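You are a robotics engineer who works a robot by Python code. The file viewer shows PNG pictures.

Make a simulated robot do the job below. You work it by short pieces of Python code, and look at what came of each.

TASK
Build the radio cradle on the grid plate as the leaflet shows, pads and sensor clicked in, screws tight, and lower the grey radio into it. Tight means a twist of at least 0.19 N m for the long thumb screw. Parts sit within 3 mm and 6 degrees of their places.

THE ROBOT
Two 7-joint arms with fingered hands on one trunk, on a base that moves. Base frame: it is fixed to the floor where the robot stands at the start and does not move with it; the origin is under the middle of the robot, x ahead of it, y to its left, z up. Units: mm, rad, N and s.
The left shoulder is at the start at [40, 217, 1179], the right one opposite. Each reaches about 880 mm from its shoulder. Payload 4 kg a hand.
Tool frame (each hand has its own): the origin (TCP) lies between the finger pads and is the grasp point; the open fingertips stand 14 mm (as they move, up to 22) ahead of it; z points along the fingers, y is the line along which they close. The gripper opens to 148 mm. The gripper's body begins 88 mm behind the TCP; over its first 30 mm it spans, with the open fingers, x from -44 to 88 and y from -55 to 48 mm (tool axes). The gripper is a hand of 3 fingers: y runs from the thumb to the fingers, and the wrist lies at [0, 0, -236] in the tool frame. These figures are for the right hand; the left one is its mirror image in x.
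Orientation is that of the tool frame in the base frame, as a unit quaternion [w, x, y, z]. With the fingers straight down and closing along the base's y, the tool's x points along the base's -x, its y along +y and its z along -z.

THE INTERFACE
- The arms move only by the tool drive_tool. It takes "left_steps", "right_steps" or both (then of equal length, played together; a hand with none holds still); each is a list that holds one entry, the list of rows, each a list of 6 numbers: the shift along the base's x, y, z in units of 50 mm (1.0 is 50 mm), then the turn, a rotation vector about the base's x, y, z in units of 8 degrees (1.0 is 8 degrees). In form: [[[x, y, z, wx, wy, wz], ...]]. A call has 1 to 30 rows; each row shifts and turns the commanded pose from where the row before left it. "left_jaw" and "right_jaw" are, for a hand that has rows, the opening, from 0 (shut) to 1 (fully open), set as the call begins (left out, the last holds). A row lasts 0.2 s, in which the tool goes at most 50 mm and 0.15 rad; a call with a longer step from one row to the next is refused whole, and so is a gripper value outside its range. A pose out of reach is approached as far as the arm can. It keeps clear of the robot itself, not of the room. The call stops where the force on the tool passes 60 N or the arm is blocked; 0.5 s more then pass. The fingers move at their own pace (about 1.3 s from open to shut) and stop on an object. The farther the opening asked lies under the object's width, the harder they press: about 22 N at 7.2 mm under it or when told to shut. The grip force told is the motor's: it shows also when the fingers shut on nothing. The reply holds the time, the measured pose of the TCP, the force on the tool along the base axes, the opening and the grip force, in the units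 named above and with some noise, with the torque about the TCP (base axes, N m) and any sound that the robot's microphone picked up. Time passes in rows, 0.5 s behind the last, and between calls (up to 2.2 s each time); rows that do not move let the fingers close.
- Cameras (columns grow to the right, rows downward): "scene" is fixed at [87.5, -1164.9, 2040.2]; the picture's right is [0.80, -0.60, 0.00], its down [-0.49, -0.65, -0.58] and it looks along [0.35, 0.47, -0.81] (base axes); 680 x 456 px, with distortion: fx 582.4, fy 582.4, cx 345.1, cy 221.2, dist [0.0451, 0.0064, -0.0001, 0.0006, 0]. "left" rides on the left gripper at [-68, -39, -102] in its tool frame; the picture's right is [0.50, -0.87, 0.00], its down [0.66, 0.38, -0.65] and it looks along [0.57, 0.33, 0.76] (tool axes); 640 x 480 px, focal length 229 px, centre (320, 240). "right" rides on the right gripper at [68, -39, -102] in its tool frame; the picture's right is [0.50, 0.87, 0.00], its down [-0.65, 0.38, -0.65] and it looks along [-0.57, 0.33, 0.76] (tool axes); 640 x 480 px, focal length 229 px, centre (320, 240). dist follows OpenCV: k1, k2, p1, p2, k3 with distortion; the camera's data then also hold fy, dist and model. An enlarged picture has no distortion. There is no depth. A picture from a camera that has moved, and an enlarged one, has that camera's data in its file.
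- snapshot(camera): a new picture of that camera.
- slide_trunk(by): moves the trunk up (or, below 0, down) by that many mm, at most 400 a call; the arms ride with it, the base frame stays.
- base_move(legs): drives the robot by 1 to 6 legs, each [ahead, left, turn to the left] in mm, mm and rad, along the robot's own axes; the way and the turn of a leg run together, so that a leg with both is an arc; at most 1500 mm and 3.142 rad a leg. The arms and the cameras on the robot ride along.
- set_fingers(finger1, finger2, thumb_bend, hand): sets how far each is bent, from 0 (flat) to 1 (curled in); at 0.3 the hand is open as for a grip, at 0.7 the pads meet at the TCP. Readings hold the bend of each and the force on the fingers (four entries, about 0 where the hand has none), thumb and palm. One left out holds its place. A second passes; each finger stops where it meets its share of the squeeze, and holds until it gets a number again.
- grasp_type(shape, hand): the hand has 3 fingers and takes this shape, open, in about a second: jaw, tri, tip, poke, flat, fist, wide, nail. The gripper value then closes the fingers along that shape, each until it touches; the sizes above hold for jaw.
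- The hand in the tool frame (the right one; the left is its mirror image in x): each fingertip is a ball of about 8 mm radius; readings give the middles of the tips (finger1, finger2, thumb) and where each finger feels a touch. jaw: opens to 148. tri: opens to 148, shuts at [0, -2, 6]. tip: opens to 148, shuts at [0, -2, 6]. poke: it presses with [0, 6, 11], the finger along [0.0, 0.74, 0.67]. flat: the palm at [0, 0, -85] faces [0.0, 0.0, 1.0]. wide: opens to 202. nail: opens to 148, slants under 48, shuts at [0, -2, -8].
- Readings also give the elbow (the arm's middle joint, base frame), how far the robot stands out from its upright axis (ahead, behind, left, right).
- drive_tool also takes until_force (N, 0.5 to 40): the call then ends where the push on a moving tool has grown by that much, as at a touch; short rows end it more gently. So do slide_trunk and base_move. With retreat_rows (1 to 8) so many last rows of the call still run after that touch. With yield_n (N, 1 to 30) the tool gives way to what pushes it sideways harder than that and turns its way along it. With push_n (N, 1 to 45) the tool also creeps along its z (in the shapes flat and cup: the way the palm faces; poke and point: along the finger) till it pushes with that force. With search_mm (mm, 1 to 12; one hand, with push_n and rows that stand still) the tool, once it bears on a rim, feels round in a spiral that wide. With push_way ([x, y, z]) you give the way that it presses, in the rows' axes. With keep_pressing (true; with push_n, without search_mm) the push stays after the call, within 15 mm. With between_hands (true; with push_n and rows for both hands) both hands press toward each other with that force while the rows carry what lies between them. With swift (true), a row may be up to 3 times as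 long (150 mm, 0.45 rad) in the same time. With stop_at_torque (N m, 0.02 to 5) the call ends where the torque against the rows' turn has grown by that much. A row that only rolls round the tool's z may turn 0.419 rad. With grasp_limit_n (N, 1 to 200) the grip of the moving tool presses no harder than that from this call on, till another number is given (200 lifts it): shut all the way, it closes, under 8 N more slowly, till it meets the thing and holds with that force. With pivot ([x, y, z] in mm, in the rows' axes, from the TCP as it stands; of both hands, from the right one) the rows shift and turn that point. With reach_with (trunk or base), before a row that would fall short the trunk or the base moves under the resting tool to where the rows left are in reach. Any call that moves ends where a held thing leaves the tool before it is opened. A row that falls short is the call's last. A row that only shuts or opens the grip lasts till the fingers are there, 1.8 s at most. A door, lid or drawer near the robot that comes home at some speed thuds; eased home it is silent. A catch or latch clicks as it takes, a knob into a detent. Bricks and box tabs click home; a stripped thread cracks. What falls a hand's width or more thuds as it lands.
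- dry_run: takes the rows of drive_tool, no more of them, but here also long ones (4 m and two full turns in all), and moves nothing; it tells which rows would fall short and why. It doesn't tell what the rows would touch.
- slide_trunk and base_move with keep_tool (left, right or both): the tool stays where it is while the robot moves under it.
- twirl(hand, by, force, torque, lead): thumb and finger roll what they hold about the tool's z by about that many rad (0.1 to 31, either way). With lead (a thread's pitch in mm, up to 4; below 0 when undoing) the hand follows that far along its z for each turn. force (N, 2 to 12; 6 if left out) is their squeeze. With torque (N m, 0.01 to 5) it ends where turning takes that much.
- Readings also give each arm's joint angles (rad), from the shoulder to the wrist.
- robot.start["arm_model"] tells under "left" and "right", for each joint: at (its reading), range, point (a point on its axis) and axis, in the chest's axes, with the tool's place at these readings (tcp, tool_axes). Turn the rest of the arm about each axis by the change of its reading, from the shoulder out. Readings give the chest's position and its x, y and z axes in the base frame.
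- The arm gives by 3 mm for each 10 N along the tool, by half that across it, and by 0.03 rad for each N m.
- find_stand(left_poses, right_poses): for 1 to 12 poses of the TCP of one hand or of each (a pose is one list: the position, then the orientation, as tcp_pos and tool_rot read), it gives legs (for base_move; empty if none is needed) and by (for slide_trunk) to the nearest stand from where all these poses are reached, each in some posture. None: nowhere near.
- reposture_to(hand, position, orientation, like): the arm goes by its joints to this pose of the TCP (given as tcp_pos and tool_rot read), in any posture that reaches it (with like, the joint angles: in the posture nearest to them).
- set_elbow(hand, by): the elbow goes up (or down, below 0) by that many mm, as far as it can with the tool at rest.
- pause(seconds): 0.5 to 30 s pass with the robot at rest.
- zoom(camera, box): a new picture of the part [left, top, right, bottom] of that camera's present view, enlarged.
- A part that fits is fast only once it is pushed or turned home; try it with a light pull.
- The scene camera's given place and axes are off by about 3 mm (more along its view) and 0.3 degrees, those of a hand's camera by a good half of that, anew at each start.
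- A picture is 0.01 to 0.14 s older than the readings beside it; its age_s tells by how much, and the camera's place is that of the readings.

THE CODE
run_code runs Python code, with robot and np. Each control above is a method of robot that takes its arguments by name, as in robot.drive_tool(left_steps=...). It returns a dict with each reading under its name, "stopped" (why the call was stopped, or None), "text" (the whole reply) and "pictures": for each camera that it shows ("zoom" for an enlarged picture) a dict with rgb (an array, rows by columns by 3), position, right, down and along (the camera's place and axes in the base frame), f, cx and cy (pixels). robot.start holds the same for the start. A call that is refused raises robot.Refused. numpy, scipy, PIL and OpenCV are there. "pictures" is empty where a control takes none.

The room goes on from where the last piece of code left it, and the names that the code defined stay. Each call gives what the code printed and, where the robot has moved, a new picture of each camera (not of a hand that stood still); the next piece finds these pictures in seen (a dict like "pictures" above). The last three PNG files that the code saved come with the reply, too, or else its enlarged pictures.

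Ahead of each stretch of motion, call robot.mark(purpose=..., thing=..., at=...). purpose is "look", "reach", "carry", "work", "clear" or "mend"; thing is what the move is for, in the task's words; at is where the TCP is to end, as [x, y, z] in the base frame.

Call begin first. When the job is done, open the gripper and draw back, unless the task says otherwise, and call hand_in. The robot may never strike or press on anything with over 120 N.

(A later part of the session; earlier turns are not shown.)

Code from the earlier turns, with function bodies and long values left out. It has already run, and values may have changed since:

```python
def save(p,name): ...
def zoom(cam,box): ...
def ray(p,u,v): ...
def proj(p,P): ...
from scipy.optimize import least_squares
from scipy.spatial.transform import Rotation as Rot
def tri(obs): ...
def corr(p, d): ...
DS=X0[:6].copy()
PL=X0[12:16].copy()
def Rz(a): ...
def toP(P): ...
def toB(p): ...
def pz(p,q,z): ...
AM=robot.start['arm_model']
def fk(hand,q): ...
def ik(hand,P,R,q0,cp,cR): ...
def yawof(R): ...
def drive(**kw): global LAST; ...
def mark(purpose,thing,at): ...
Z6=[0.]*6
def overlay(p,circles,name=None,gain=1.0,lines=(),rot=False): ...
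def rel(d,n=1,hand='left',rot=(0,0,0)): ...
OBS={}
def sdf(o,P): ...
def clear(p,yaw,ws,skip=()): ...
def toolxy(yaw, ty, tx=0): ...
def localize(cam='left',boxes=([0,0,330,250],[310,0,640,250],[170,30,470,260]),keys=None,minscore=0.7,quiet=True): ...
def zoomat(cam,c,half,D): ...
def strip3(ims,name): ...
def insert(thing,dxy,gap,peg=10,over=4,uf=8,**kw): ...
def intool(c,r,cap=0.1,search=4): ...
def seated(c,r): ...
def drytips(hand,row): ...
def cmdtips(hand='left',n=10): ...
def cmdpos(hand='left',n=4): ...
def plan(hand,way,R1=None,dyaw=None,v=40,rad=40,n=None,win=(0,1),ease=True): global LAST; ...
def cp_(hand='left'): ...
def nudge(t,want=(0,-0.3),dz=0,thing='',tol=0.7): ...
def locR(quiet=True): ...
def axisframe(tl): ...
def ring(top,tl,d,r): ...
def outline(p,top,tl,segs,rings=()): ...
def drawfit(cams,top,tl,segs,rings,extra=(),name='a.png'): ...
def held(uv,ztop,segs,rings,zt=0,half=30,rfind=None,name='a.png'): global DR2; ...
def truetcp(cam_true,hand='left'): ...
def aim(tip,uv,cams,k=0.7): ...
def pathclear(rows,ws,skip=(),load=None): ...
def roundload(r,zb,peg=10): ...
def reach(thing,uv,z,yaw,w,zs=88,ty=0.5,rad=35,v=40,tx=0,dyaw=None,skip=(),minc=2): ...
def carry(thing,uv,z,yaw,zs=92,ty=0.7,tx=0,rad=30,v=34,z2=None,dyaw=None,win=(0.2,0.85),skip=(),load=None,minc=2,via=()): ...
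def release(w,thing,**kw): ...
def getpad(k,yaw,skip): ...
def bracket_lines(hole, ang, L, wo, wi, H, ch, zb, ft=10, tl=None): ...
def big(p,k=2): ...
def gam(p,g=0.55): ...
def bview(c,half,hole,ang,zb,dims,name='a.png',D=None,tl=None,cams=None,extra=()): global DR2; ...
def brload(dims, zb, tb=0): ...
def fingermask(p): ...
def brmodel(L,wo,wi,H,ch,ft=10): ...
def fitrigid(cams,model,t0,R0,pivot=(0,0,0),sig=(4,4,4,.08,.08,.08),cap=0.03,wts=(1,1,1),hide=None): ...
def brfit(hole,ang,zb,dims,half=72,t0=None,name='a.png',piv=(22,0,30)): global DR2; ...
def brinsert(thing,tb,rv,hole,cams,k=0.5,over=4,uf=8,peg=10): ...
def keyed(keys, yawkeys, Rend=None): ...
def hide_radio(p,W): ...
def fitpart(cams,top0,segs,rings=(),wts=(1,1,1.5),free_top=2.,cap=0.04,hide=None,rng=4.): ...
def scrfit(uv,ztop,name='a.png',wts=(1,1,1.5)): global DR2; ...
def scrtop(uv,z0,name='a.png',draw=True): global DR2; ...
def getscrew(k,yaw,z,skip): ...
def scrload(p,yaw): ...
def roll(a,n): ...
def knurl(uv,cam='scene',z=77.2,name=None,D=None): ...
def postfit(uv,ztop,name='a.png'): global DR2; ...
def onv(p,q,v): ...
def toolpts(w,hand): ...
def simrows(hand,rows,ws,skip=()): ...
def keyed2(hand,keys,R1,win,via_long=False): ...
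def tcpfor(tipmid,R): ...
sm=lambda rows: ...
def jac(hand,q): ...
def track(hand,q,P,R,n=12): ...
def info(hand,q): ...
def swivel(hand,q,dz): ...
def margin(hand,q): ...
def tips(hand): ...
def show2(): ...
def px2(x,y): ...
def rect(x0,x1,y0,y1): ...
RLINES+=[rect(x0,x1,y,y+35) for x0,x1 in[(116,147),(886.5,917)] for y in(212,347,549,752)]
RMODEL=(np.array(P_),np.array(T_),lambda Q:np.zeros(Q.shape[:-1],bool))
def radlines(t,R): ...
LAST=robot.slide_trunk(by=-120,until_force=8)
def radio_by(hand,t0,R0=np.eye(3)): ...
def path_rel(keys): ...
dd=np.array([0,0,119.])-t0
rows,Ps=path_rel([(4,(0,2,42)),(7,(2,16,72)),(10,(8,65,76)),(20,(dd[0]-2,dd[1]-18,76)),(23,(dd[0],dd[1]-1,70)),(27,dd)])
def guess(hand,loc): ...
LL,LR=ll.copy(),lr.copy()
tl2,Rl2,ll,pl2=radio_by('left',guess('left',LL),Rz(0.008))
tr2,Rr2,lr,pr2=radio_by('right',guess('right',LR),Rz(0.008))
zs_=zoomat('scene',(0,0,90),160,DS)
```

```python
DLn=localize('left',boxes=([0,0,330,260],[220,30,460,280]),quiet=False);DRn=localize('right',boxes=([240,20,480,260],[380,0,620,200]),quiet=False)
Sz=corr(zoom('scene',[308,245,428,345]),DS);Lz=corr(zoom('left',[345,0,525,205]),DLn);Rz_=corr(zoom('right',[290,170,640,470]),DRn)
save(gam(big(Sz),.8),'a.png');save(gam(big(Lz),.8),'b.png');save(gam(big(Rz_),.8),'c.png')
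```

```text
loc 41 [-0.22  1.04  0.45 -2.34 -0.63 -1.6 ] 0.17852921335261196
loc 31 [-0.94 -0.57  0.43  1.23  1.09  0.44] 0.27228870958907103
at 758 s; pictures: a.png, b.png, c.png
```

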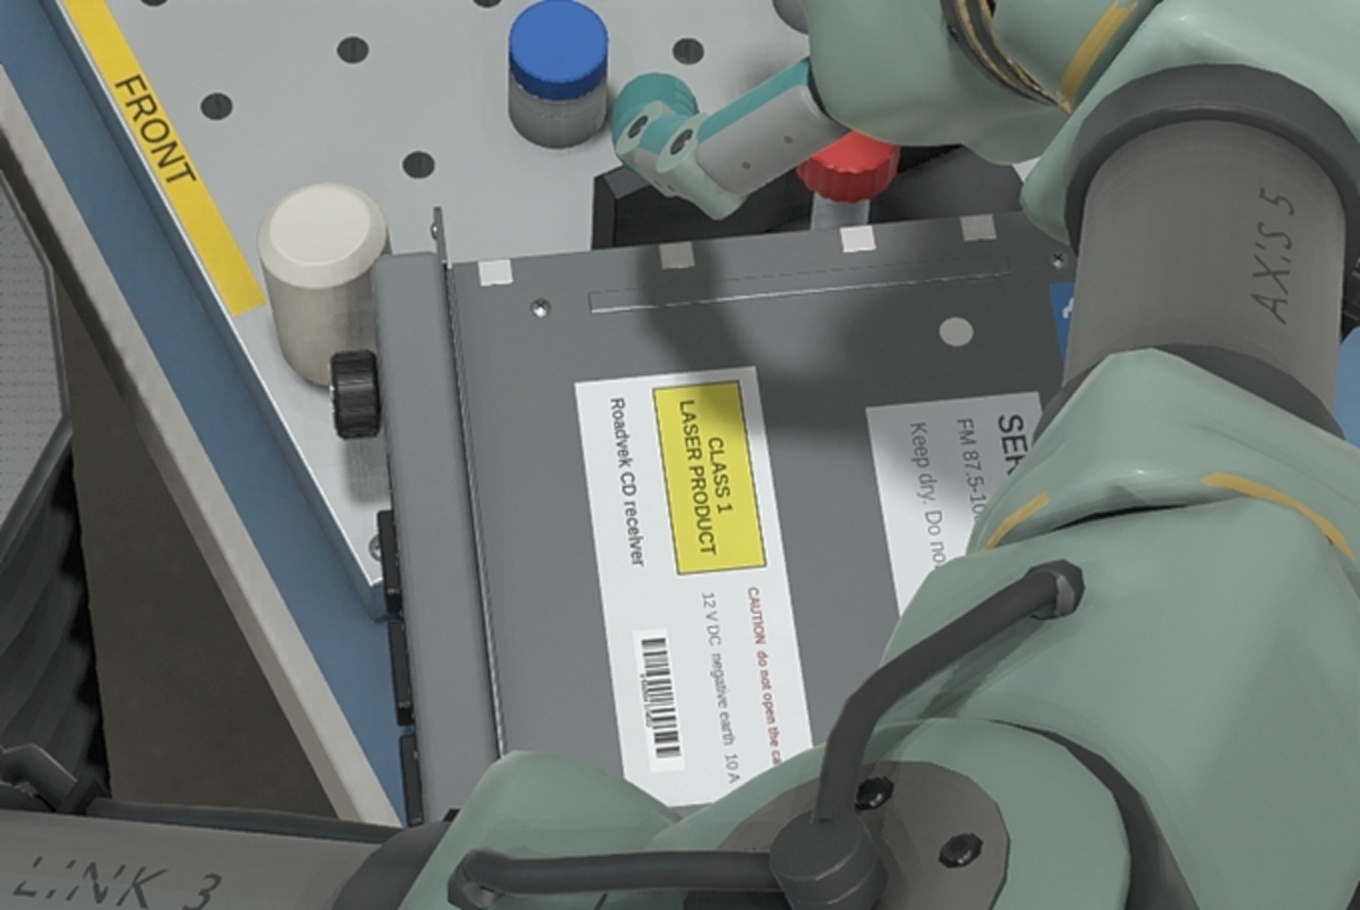

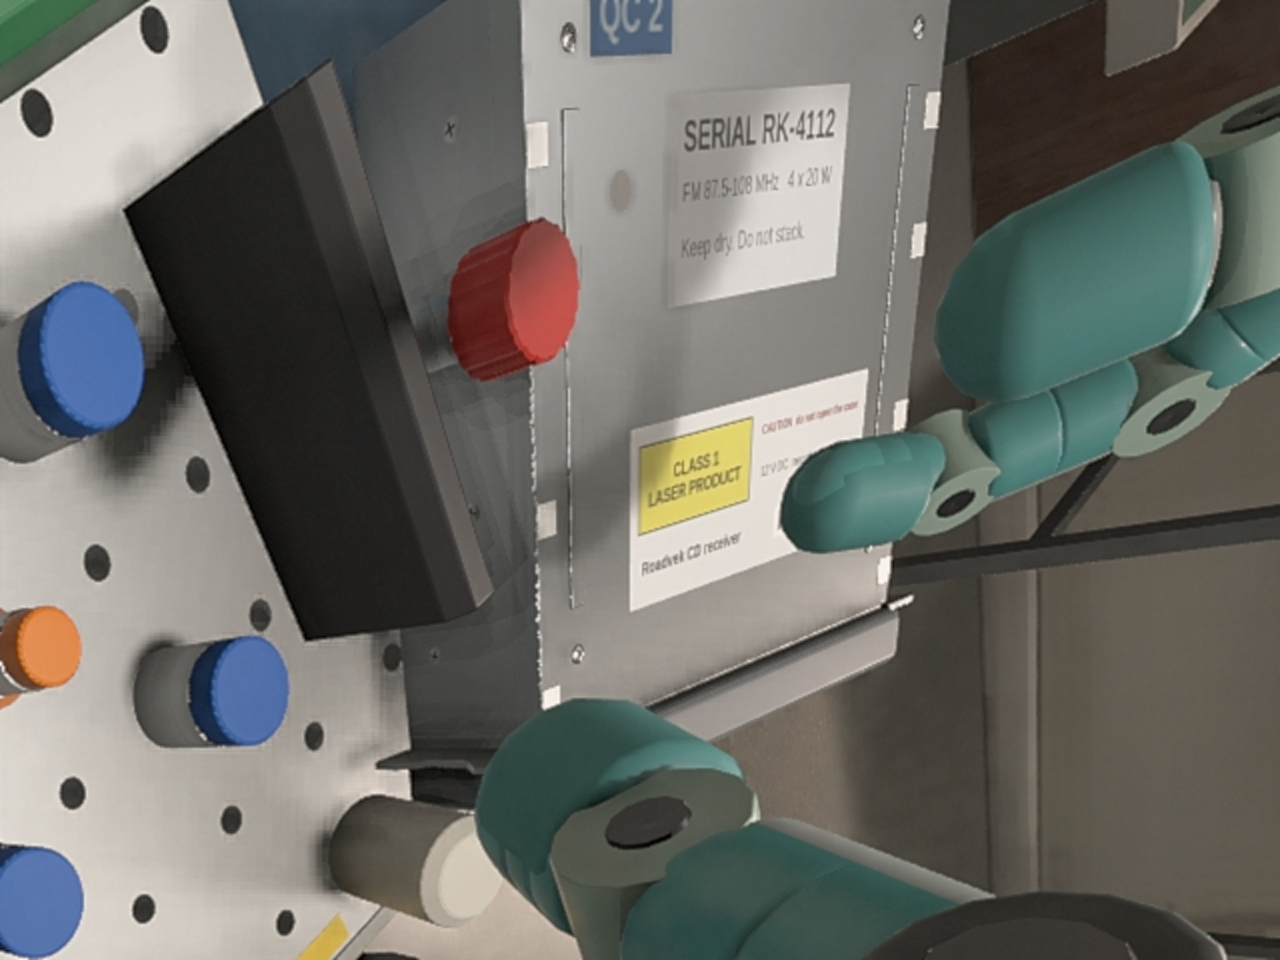

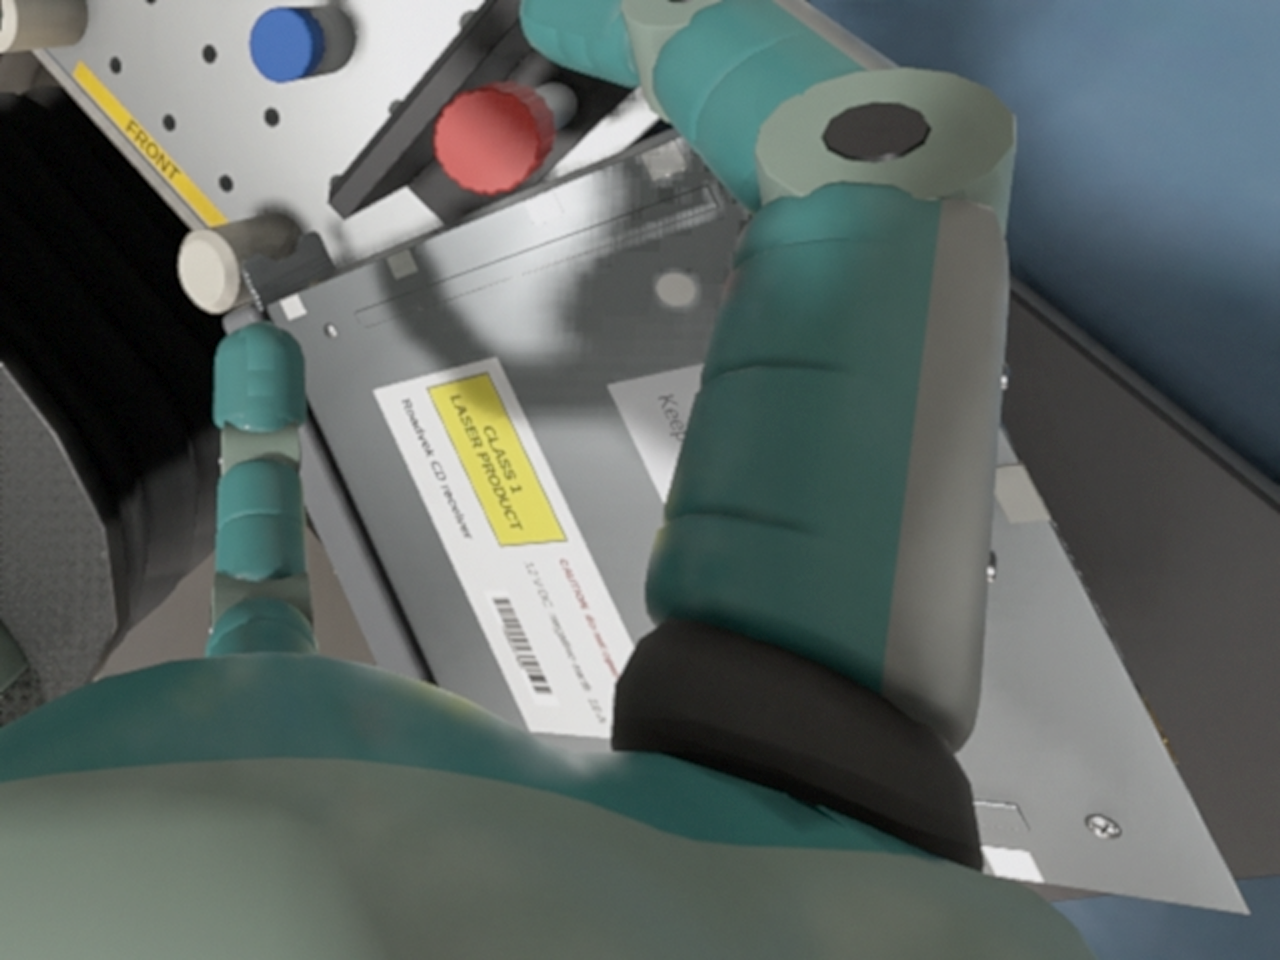

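```python
import inspect
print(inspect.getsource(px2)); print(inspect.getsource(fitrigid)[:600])
Sb,Lb,Rb=big(Sz),big(Lz),big(Rz_)
picks=[((283.5,696.5),[(Sb,575,382),(Lb,631,610),(Rb,374,391)]),
((283.5,499.5),[(Sb,755,366),(Lb,630,429),(Rb,497,358)]),
((802,499.5),[(Lb,868,370)]),((802,696.5),[(Rb,530,731)]),
((349,386.5),[(Sb,866,408),(Lb,671,307),(Rb,608,385)]),
((701,197.5),[(Lb,850,85)]),((701,386.5),[(Lb,836,276)]),
((264,274),[(Sb,956,331),(Lb,621,190),(Rb,676,289)]),
((183,724),[(Sb,541,308),(Lb,578,653),(Rb,331,329)]),
((183,149),[(Sb,1058,261),(Lb,569,37)]),((849,149),[(Lb,919,26),(Rb,1103,825)]),((919,83),[(Rb,1249,912)])]
for m,obs in picks:
    if len(obs)>1:
        P,e=tri(obs);print(m,px2(*m).round(1),toP(P).round(1),e)
def f(x):
    R=Rot.from_rotvec(x[3:]).as_matrix();o=[]
    for m,obs in picks:
        W=R@px2(*m)+x[:3]
        for p,u,v in obs: o.append(proj(p,toB(W))-[u,v])
    return np.concatenate(o)
s=least_squares(f,[-50,-240,65,0,0,-.4],loss='soft_l1',f_scale=3)
print(s.x[:3],np.degrees(s.x[3:]),s.fun.round(0))
```

```text
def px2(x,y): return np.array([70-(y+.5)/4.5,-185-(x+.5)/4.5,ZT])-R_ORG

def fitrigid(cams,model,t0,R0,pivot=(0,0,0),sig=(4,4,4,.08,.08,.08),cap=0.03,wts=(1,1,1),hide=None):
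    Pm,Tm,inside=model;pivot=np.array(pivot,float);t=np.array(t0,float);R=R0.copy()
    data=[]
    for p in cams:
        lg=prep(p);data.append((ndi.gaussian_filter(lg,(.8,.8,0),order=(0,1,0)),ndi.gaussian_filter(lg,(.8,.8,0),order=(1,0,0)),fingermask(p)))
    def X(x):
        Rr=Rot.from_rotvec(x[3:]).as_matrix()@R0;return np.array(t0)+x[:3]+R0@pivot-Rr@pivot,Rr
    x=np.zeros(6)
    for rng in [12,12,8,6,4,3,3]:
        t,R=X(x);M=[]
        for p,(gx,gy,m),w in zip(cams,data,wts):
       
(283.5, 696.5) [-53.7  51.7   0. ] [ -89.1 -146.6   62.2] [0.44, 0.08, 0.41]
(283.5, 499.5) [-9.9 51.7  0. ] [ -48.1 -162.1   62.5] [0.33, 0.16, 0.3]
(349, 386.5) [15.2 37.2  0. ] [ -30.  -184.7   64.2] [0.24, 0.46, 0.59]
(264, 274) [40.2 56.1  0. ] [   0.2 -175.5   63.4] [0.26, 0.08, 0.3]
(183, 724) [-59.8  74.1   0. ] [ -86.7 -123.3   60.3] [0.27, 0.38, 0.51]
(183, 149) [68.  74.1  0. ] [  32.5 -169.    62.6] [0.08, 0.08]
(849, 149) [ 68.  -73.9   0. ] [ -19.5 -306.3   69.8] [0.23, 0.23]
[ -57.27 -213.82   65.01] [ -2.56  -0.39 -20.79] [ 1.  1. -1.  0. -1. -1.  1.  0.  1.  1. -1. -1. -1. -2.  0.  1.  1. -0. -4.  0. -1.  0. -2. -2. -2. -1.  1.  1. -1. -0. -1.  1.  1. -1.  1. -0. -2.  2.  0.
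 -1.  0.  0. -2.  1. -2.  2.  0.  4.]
at 758 s; pictures: none, as the robot has not moved
```

```python
t0=s.x[:3];R0=Rot.from_rotvec(s.x[3:]).as_matrix()
tR,RR_=fitrigid([Sz,Lz,Rz_],RMODEL,t0,R0,cap=.05)
print(tR,np.degrees(Rot.from_matrix(RR_).as_rotvec()))
overlay(Sb,[],'a.png',lines=radlines(tR,RR_));overlay(Lb,[],'b.png',lines=radlines(tR,RR_));overlay(Rb,[],'c.png',lines=radlines(tR,RR_))
print([np.round(l,1).tolist() for l in RLINES])
print({k:v for k,v in OBS.items()})
```

```text
fit n [271, 363, 299] med 0.4 sd [0.03 0.04 0.04 0.04 0.06 0.03]
[ -57.21 -213.34   64.99] [ -2.83  -0.4  -20.76]
[[[57.2, 37.2, 0.0], [57.2, -41.0, 0.0], [15.2, -41.0, 0.0], [15.2, 37.2, 0.0], [57.2, 37.2, 0.0]], [[-9.9, 51.7, 0.0], [-9.9, -63.5, 0.0], [-53.7, -63.5, 0.0], [-53.7, 51.7, 0.0], [-9.9, 51.7, 0.0]], [[77.6, 67.0, 0.0], [77.6, 37.1, 0.0], [64.8, 37.1, 0.0], [64.8, 67.0, 0.0], [77.6, 67.0, 0.0]], [[-80.0, 89.0, 0.0], [82.6, 89.0, 0.0], [82.6, -89.5, 0.0], [-80.0, -89.5, 0.0]], [[83.3, 4.0, 0.0], [83.3, -7.9, 0.0], [77.3, -7.9, 0.0], [77.3, 4.0, 0.0], [83.3, 4.0, 0.0]], [[54.0, 89.0, 0.0], [54.0, 82.1, 0.0], [46.2, 82.1, 0.0], [46.2, 89.0, 0.0], [54.0, 89.0, 0.0]], [[24.0, 89.0, 0.0], [24.0, 82.1, 0.0], [16.2, 82.1, 0.0], [16.2, 89.0, 0.0], [24.0, 89.0, 0.0]], [[-20.9, 89.0, 0.0], [-20.9, 82.1, 0.0], [-28.7, 82.1, 0.0], [-28.7, 89.0, 0.0], [-20.9, 89.0, 0.0]], [[-66.0, 89.0, 0.0], [-66.0, 82.1, 0.0], [-73.8, 82.1, 0.0], [-73.8, 89.0, 0.0], [-66.0, 89.0, 0.0]], [[54.0, -82.3, 0.0], [54.0, -89.0, 0.0], [46.2, -89.0, 0.0], [46.2, -82.3, 0.0], [54.0, -82.3, 0.0]], [[24.0, -82.3, 0.0], [24.0, -89.0, 0.0], [16.2, -89.0, 0.0], [16.2, -82.3, 0.0], [24.0, -82.3, 0.0]], [[-20.9, -82.3, 0.0], [-20.9, -89.0, 0.0], [-28.7, -89.0, 0.0], [-28.7, -82.3, 0.0], [-20.9, -82.3, 0.0]], [[-66.0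, -82.3, 0.0], [-66.0, -89.0, 0.0], [-73.8, -89.0, 0.0], [-73.8, -82.3, 0.0], [-66.0, -82.3, 0.0]]]
{'sensor': ('c', 0, 0, 8.5, 28), 'S1': ('c', 40, 40, 13, 33), 'S2': ('c', 40, -40, 13, 33), 'S3': ('c', -40, 40, 13, 33), 'S4': ('c', -40, -40, 13, 33), 'radio': ('b', -135, 52, -389, -211, 65), 'BRf': ('b', -56, 56, -134, -91, 10), 'BRw': ('b', -56, 56, -103, -91, 58), 'BLf': ('b', -56, 56, 91, 134, 10), 'BLw': ('b', -56, 56, 91, 103, 58), 'leaf0': ('b', np.float64(190.65130506945337), 400, -375, 58, np.float64(15.532186170089773)), 'leaf1': ('b', np.float64(209.38765827255213), 400, -375, 58, np.float64(48.064372340179546)), 'leaf2': ('b', np.float64(228.1240114756509), 400, -375, 58, np.float64(80.59655851026932)), 'leaf3': ('b', np.float64(246.86036467874965), 400, -375, 58, np.float64(113.12874468035909)), 'leaf4': ('b', np.float64(265.5967178818484), 400, -375, 58, np.float64(145.66093085044886)), 'leaf5': ('b', np.float64(284.33307108494716), 400, -375, 58, np.float64(178.19311702053864)), 'leaf6': ('b', np.float64(303.0694242880459), 400, -375, 58, np.float64(210.7253031906284)), 'leaf7': ('b', np.float64(321.8057774911447), 400, -375, 58, np.float64(243.25748936071818)), 'GLf': ('b', 85, 134, 28, 132, 10), 'GLw': ('b', 85, 97, 28, 132, 50), 'GRf': ('b', 85, 134, -132, -28, 10), 'GRw': ('b', 85, 97, -132, -28, 50), 'T0': ('c', 120, -80, 13, 77.5), 'T1': ('c', 0, -120, 13, 77.5), 'T2': ('c', 120, 80, 13, 77.5), 'T3': ('c', 0, 120, 13, 77.5), 'P0': ('c', -120, -80, 16.5, 46), 'P1': ('c', -120, 80, 16.5, 46), 'earL': ('b', -114.5, -111.5, -211, -193, 65), 'earR': ('b', -114.5, -111.5, -407, -389, 65)}
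at 758 s; pictures: a.png, b.png, c.png
```

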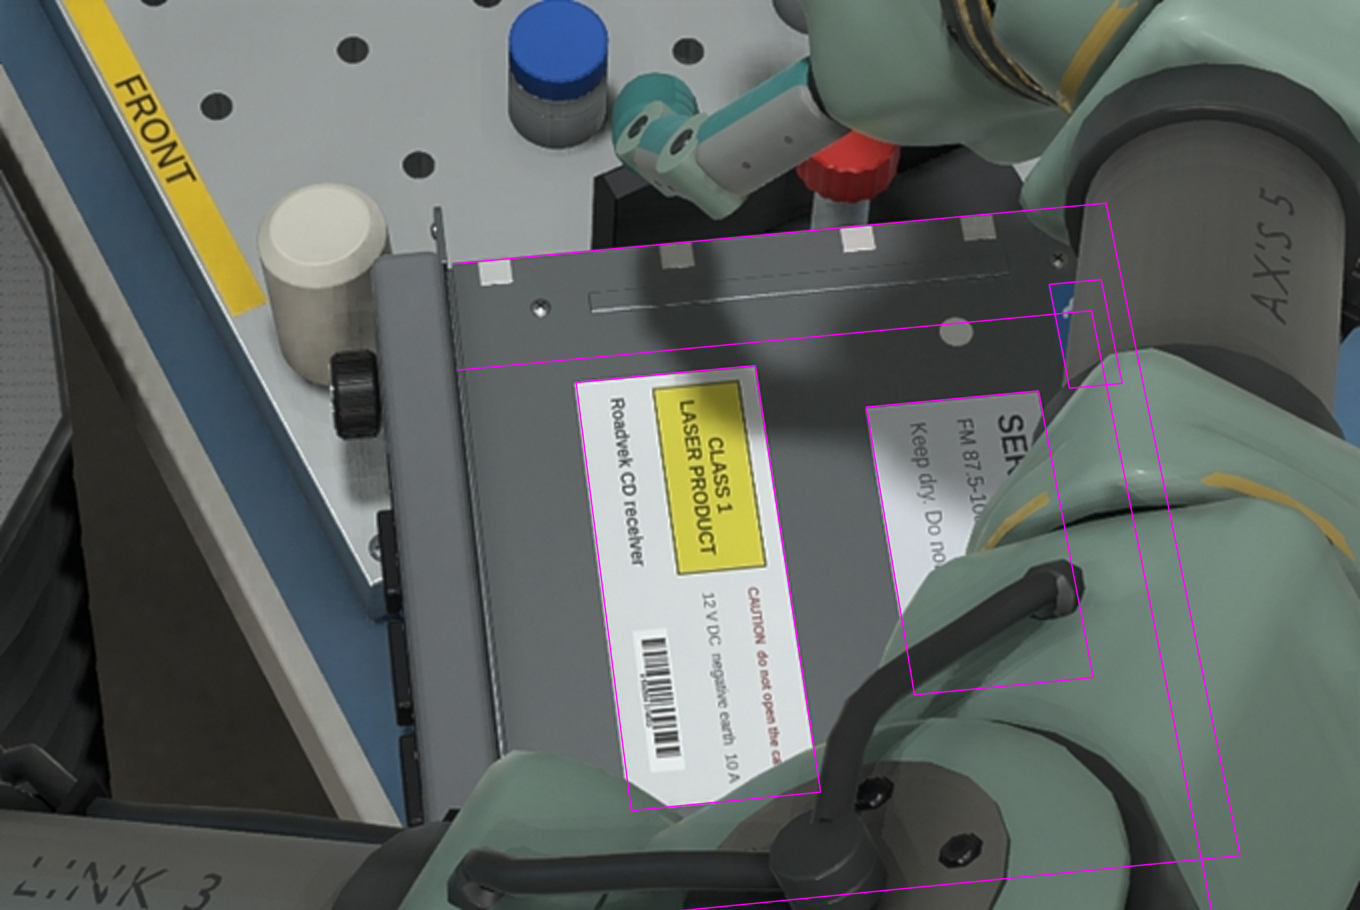

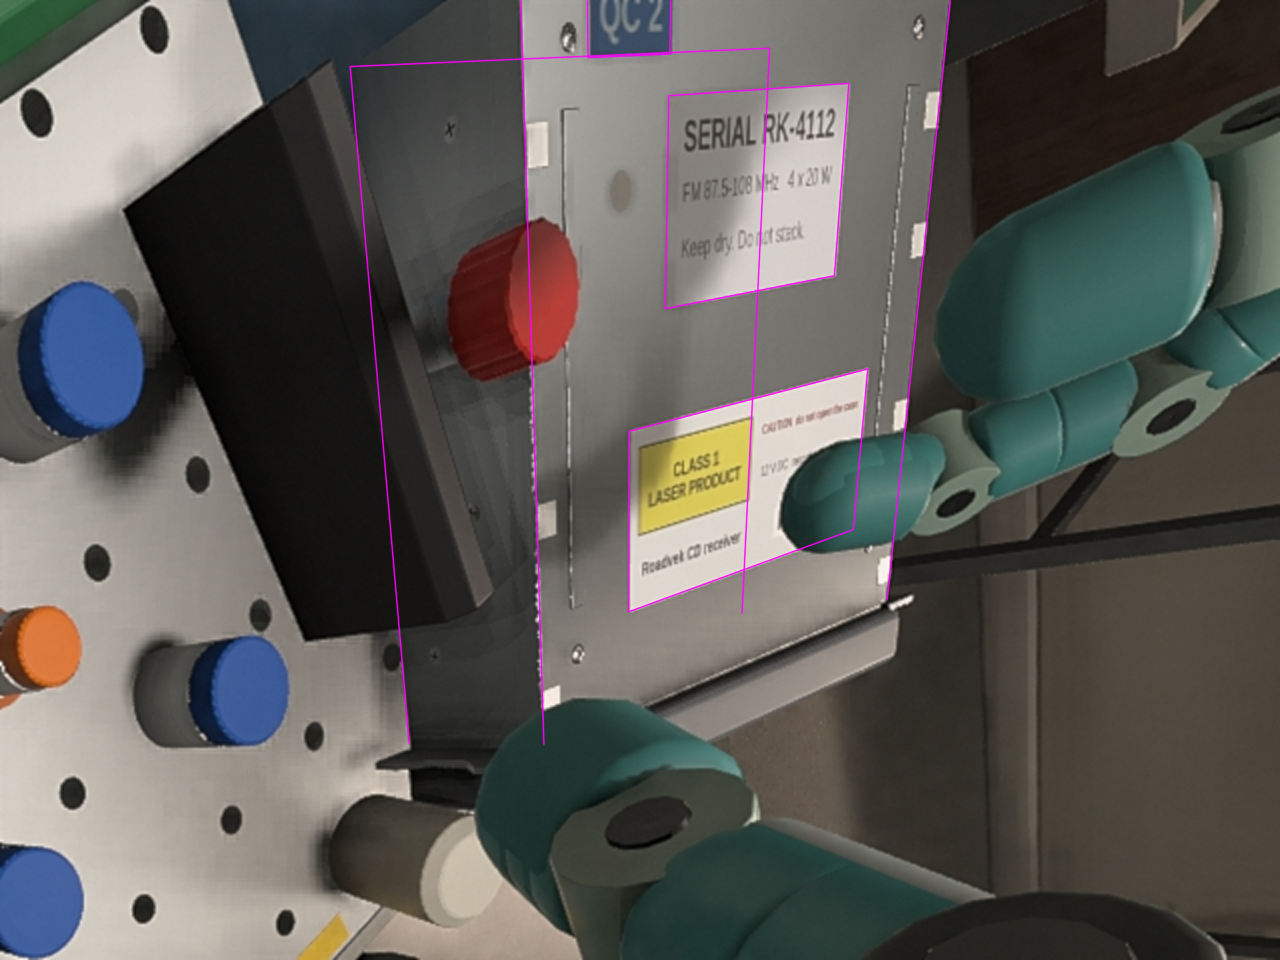

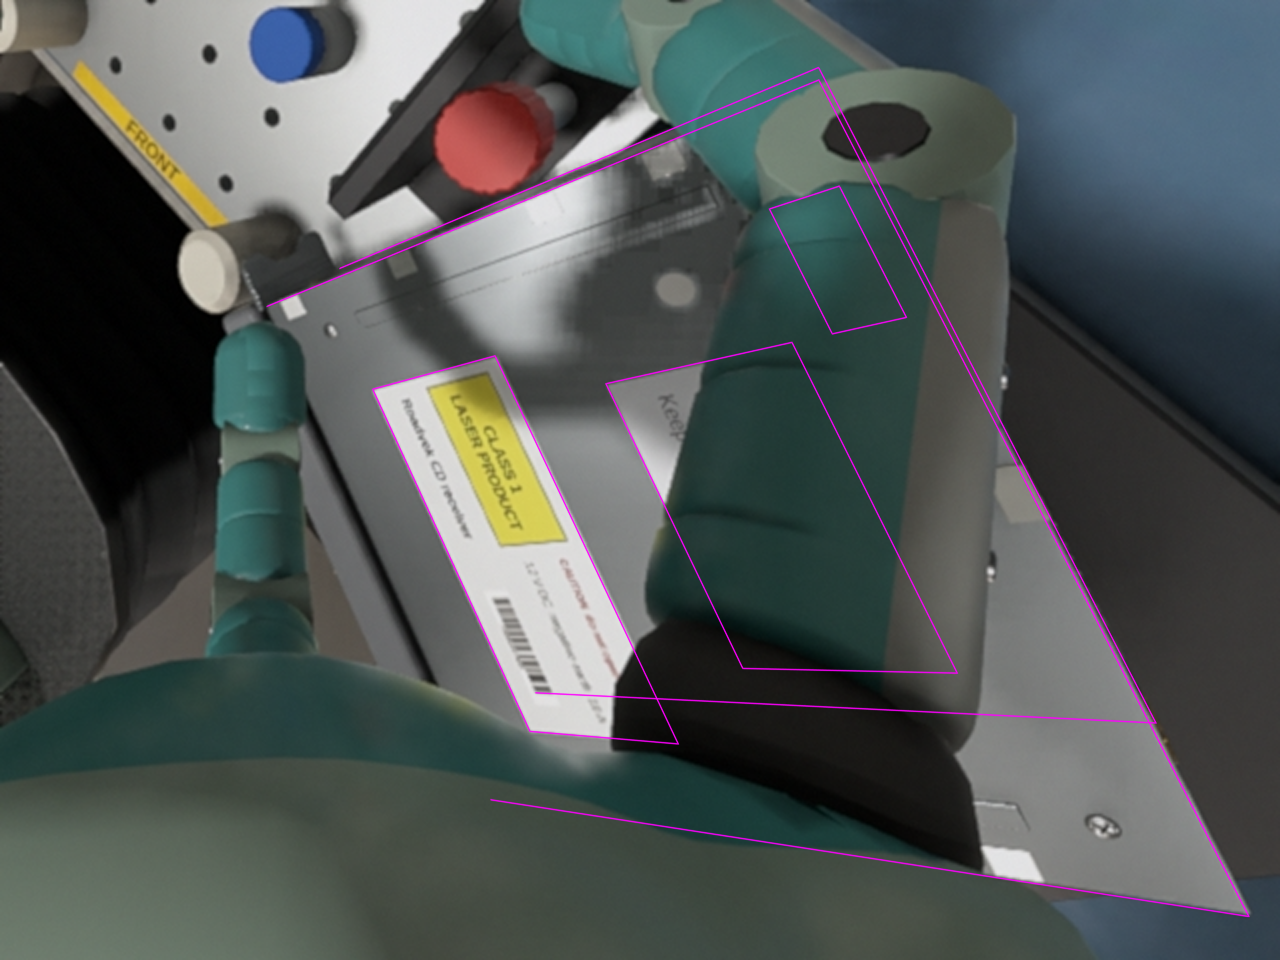

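```python
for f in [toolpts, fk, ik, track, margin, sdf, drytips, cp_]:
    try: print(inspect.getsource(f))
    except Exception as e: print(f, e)
try:
    print(np.cumsum(np.array(rows)[:,:3]*50@Rz(PL[3]),0).round(0).tolist())
except Exception as e: print(e)
print(LAST['text'])
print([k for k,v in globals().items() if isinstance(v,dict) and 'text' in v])
```

```text
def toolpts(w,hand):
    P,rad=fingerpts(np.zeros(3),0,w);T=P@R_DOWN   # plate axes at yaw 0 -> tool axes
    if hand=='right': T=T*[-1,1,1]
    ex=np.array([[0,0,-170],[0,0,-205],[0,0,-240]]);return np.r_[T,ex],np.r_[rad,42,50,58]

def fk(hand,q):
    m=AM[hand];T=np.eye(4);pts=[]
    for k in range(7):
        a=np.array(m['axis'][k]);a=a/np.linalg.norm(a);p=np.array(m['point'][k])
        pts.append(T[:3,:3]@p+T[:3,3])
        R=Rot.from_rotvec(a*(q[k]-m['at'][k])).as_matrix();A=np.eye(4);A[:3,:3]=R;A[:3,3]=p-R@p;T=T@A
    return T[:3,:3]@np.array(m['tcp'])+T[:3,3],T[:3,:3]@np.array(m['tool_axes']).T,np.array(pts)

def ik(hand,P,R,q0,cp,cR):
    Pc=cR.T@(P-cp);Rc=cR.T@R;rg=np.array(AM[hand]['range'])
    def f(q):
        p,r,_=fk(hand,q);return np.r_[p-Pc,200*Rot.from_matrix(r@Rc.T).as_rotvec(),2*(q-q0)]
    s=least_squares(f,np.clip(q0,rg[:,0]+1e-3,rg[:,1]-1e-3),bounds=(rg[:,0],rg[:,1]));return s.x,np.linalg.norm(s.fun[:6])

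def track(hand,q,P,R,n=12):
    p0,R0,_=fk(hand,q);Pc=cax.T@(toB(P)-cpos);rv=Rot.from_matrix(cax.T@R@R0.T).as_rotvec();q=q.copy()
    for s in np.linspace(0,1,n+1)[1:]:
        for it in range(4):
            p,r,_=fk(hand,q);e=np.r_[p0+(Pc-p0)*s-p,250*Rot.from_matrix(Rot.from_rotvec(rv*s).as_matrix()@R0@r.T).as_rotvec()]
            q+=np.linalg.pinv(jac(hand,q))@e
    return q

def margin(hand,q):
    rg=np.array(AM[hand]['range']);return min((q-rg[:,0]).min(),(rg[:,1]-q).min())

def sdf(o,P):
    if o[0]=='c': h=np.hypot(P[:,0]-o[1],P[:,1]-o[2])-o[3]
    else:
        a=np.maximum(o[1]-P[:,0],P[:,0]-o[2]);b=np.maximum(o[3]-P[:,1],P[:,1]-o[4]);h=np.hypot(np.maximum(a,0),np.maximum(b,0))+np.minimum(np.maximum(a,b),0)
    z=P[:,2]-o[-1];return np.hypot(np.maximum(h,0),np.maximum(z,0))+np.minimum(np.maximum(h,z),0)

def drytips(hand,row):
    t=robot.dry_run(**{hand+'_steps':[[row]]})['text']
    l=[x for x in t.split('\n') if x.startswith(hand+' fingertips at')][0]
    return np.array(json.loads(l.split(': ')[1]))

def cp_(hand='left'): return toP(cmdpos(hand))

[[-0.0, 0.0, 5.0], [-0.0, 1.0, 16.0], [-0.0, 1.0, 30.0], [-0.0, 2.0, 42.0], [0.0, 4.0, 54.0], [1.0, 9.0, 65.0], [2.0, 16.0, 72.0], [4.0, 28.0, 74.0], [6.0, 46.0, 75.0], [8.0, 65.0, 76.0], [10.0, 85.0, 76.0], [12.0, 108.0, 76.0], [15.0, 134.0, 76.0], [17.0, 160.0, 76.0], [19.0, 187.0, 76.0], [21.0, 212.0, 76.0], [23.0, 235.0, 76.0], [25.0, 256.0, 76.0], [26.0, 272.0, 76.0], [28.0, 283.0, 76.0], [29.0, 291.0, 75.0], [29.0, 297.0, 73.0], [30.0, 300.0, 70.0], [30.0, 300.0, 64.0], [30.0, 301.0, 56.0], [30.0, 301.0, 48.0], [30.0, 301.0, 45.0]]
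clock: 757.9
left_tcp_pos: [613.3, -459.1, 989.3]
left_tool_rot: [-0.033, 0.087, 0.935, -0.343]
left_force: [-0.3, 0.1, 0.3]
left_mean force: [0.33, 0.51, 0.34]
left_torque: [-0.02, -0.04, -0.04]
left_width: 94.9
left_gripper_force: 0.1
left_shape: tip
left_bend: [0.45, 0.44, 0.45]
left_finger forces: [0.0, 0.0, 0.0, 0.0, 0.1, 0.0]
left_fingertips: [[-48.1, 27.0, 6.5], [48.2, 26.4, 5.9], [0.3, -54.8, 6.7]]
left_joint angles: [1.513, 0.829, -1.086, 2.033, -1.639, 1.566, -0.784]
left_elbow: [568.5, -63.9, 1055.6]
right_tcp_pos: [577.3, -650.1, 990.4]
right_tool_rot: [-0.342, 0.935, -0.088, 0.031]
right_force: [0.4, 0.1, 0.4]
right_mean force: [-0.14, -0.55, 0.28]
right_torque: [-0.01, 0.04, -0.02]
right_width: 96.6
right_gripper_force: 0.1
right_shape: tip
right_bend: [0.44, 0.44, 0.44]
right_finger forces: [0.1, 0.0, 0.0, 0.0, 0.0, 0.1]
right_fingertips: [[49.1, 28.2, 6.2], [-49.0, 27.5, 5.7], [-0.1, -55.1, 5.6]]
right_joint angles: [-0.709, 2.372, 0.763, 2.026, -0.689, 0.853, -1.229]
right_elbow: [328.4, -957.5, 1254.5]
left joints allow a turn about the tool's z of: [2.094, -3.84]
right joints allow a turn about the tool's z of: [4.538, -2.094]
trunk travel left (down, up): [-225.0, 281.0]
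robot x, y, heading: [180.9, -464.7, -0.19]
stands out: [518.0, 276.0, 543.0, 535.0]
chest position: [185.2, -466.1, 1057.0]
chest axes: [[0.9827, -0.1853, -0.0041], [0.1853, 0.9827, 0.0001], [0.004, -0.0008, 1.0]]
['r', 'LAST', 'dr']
at 758 s; pictures: none, as the robot has not moved
```

```python
p=corr(robot.snapshot(camera='scene')['pictures']['scene'],DS)
pb=big(p)
t=np.linspace(0,2*np.pi,60)
overlay(pb,[],'a.png',gain=1.3,lines=[np.c_[-430+r_*np.cos(t),r_*np.sin(t),0*t-840] for r_ in (280,)])
print(AM['right']['range'],AM['left']['range'])
print(robot.start['text'][:1500])
```

```text
[[-1.15192, 2.96706], [-0.40143, 2.56563], [-2.56563, 2.56563], [0.03491, 2.51327], [-2.86234, 2.86234], [-2.86234, 2.86234], [-3.00197, 3.00197]] [[-1.15192, 2.96706], [-0.40143, 2.56563], [-2.56563, 2.56563], [0.03491, 2.51327], [-2.86234, 2.86234], [-2.86234, 2.86234], [-3.00197, 3.00197]]
clock: 0.0
left_tcp_pos: [452.6, 11.2, 1155.6]
left_tool_rot: [0.0, 0.0, 1.0, 0.001]
left_force: [-0.4, -1.2, -0.6]
left_torque: [-0.02, -0.03, -0.01]
left_width: 148.0
left_gripper_force: 0.1
left_shape: jaw
left_bend: [0.3, 0.3, 0.3]
left_finger forces: [0.0, 0.0, 0.0, 0.0, 0.0, 0.1]
left_fingertips: [[-70.9, 40.9, 6.4], [71.0, 41.6, 6.4], [-0.7, -82.2, 6.3]]
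left_joint angles: [2.065, 0.243, -1.585, 1.562, -1.791, 2.063, -0.925]
left_elbow: [357.9, 272.4, 1351.3]
right_tcp_pos: [383.8, -353.5, 1069.5]
right_tool_rot: [-0.001, 0.0, 1.0, 0.001]
right_force: [0.2, 0.2, -0.7]
right_torque: [0.0, 0.01, 0.0]
right_width: 148.0
right_gripper_force: 0.2
right_shape: jaw
right_bend: [0.3, 0.3, 0.3]
right_finger forces: [0.1, 0.0, 0.1, 0.0, 0.1, 0.0]
right_fingertips: [[70.7, 40.9, 5.4], [-71.3, 40.3, 6.2], [0.2, -81.7, 6.6]]
right_joint angles: [-0.33, 2.344, 0.25, 2.07, -1.332, 1.306, 1.789]
right_elbow: [150.8, -473.3, 1418.8]
trunk travel left (down, up): [-350.0, 156.0]
robot x, y, heading: [-2.8, -1.5, 0.0]
stands out: [547.0, 276.0, 333.0, 555.0]
chest position: [4.3, -2.2, 1177.9]
chest axes: [[1.0, 0.0, -0.004], [0.0, 1.0, 0.0014], [0.004, -0.0014, 1.0]]
at 758 s; pictures: a.png
```

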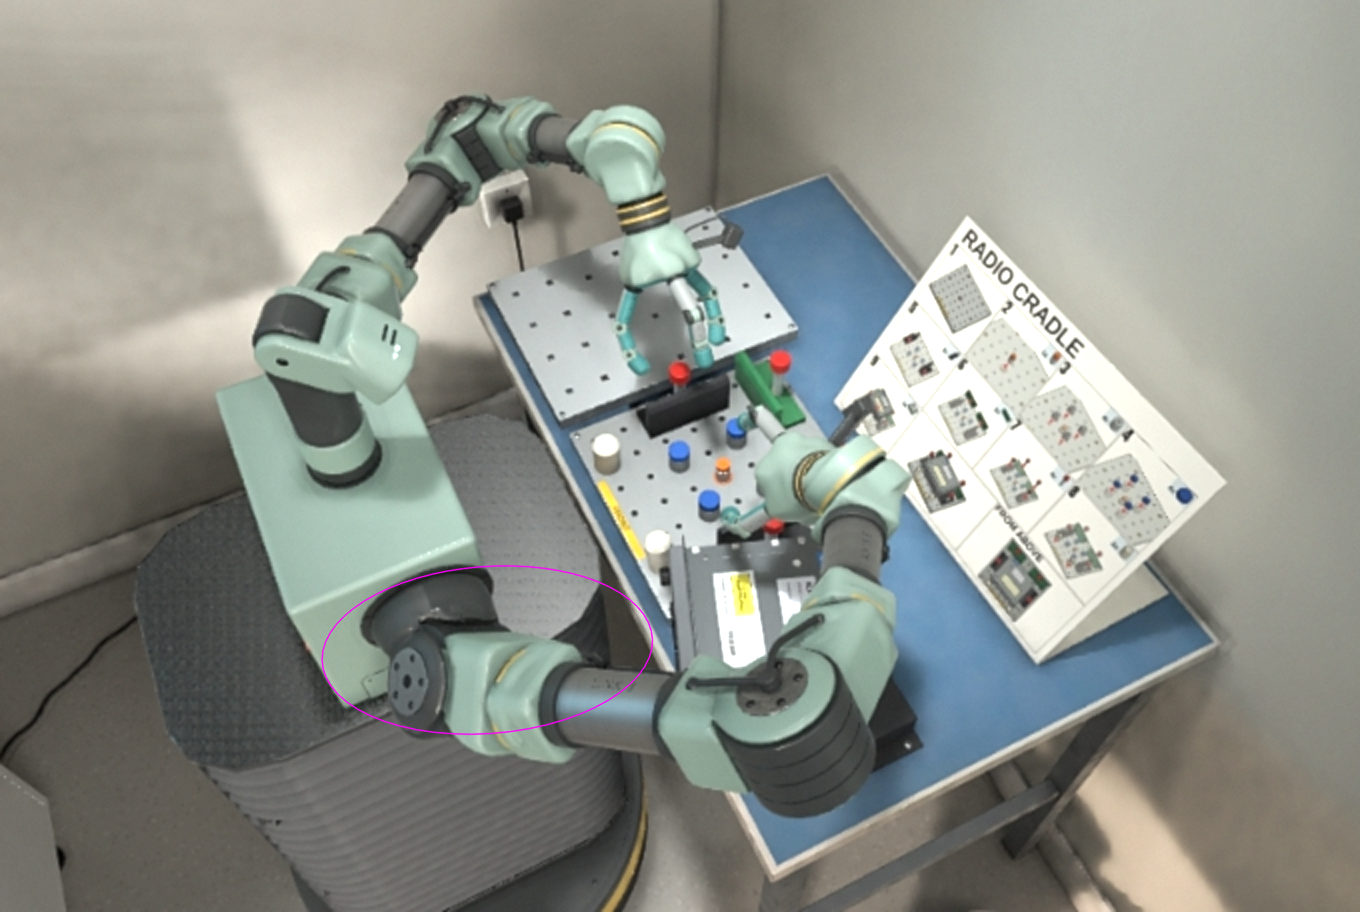

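```python
for z in (-200,-150,-100,-50,0):
    print(z,[pz(pb,u,v,z)[:2].round(0).tolist() for u,v in [(137,580),(180,520),(440,425),(500,415),(545,440),(600,540),(600,590),(560,630),(240,770),(190,760)]])
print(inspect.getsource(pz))
print(robot.dry_run(right_steps=[rel([-60,-150,0],4)])['text'])
```

```text
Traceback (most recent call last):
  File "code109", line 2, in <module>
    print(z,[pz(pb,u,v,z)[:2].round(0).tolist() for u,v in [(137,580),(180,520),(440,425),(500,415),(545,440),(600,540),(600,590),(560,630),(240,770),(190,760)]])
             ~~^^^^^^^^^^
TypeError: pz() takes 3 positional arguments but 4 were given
at 758 s; pictures: none, as the robot has not moved
```

```python
def pzz(p,u,v,z):
    o,d=ray(p,u,v);o=toP(o);d=Rz(PL[3]).T@d;return o+d*(z-o[2])/d[2]
for z in (-200,-150,-100,-50,0):
    print(z,[pzz(pb,u,v,z)[:2].round(0).tolist() for u,v in [(137,580),(180,520),(440,425),(500,415),(545,440),(600,540),(600,590),(560,630),(240,770),(190,760)]])
print(robot.dry_run(right_steps=[rel([-60,-150,0],4)])['text'])
```

```text
-200 [[-755.0, 122.0], [-672.0, 267.0], [-257.0, 417.0], [-163.0, 413.0], [-138.0, 296.0], [-195.0, -36.0], [-250.0, -161.0], [-333.0, -230.0], [-738.0, -346.0], [-779.0, -305.0]]
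-150 [[-742.0, 92.0], [-662.0, 233.0], [-262.0, 377.0], [-171.0, 373.0], [-147.0, 260.0], [-202.0, -60.0], [-255.0, -180.0], [-335.0, -247.0], [-725.0, -359.0], [-765.0, -319.0]]
-100 [[-729.0, 63.0], [-652.0, 198.0], [-267.0, 337.0], [-180.0, 334.0], [-156.0, 225.0], [-210.0, -84.0], [-260.0, -199.0], [-337.0, -264.0], [-713.0, -372.0], [-752.0, -333.0]]
-50 [[-716.0, 34.0], [-642.0, 164.0], [-272.0, 297.0], [-188.0, 294.0], [-165.0, 189.0], [-217.0, -107.0], [-266.0, -219.0], [-339.0, -280.0], [-701.0, -384.0], [-738.0, -347.0]]
0 [[-703.0, 4.0], [-632.0, 129.0], [-277.0, 258.0], [-196.0, 254.0], [-174.0, 154.0], [-224.0, -131.0], [-271.0, -238.0], [-341.0, -297.0], [-688.0, -397.0], [-724.0, -361.0]]
every row is in reach
right fingertips at the last pose, as now bent (base frame): [[535.0, -812.0, 968.0], [439.0, -794.0, 968.0], [499.0, -740.0, 1022.0]]
at 758 s; pictures: scene
```

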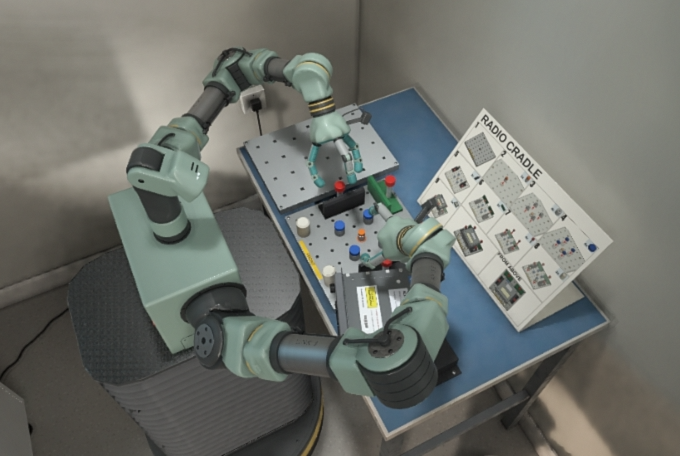

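```python
pts_=[(137,580),(180,520),(440,425),(500,415),(545,440),(600,540),(600,590),(560,630),(240,770),(190,760)]
for z in (-100,-50,0,50,100):
    print(z,[pzz(p,u/2,v/2,z)[:2].round(0).tolist() for u,v in pts_])
print(toP(np.array([180.9,-464.7,0])))
pb=big(p);pb['fy']=p['fy']*2
overlay(pb,[],'a.png',gain=1.3,lines=[np.c_[-430+276*np.cos(t),276*np.sin(t),0*t+z] for z in (-840,-740,-50)])
```

```text
-100 [[-693.0, 245.0], [-627.0, 310.0], [-277.0, 307.0], [-197.0, 286.0], [-157.0, 219.0], [-154.0, 41.0], [-183.0, -25.0], [-249.0, -54.0], [-638.0, -53.0], [-685.0, -17.0]]
-50 [[-682.0, 209.0], [-618.0, 271.0], [-282.0, 268.0], [-205.0, 248.0], [-166.0, 184.0], [-163.0, 12.0], [-191.0, -51.0], [-255.0, -79.0], [-629.0, -78.0], [-674.0, -43.0]]
0 [[-670.0, 172.0], [-609.0, 232.0], [-286.0, 229.0], [-212.0, 211.0], [-176.0, 149.0], [-172.0, -16.0], [-199.0, -77.0], [-260.0, -104.0], [-619.0, -103.0], [-663.0, -69.0]]
50 [[-659.0, 136.0], [-600.0, 193.0], [-291.0, 191.0], [-220.0, 173.0], [-185.0, 113.0], [-182.0, -44.0], [-208.0, -103.0], [-266.0, -128.0], [-610.0, -128.0], [-652.0, -95.0]]
100 [[-647.0, 100.0], [-591.0, 154.0], [-295.0, 152.0], [-227.0, 135.0], [-194.0, 78.0], [-191.0, -73.0], [-216.0, -129.0], [-271.0, -153.0], [-601.0, -153.0], [-640.0, -122.0]]
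[-430.24    3.38 -839.96]
at 758 s; pictures: a.png
```

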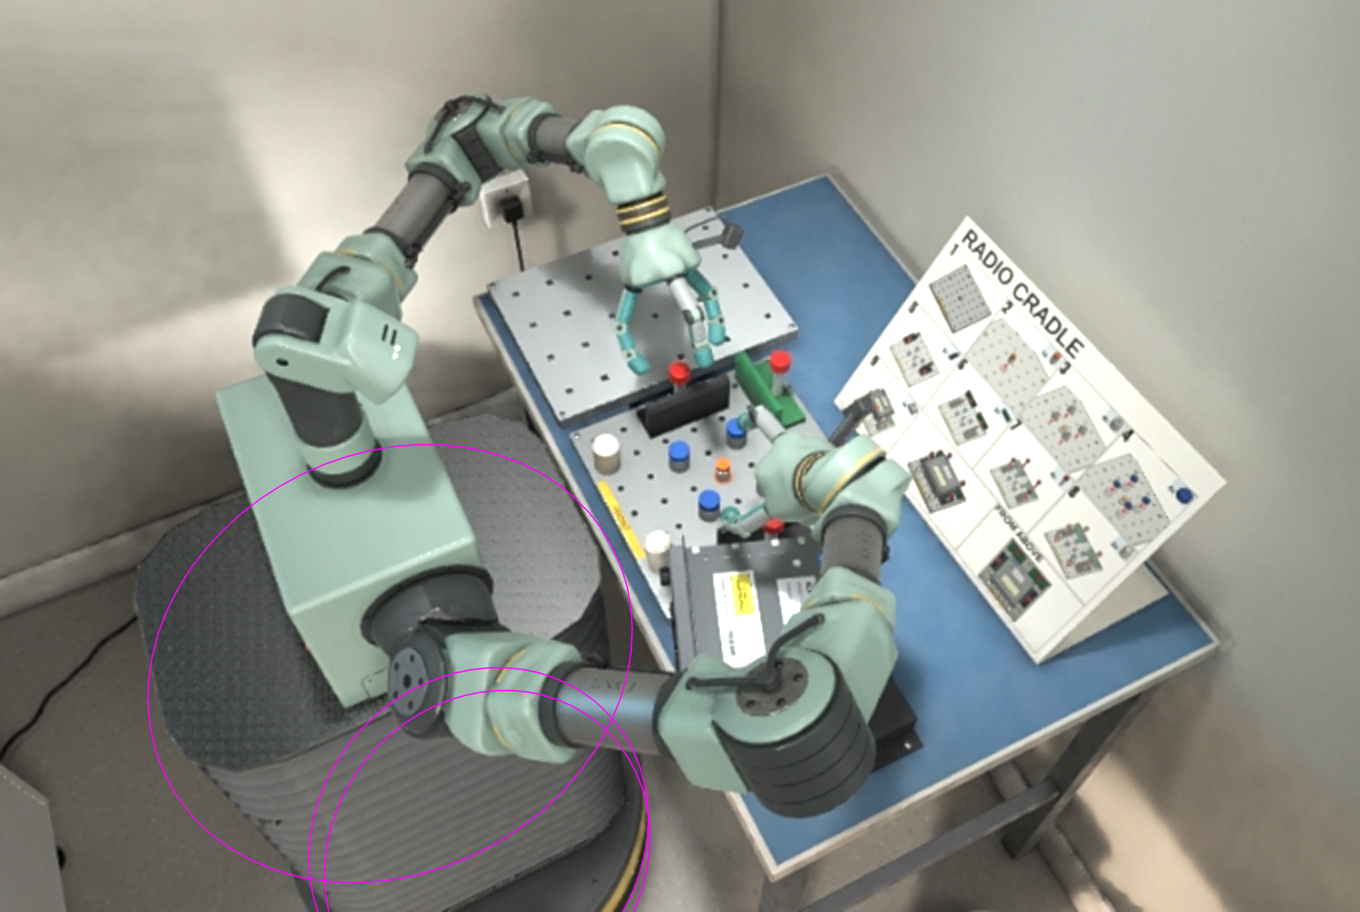

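```python
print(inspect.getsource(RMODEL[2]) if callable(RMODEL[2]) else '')
ps=[zoomat('scene',[-120,-85,25],45,DS),zoomat('left',[-120,-85,25],45,DLn),zoomat('right',[-120,-85,25],45,DRn)]
for q,n in zip(ps,'abc'):
    qb=big(q)
    overlay(qb,[([-120,-80,0],16.5),([-120,-80,46],13.5),([-120,-80,43],16.5)],n+'.png',gain=1.25,lines=radlines(tR,RR_))
```

```text
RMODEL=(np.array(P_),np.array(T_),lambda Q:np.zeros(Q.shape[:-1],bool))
at 758 s; pictures: a.png, b.png, c.png
```

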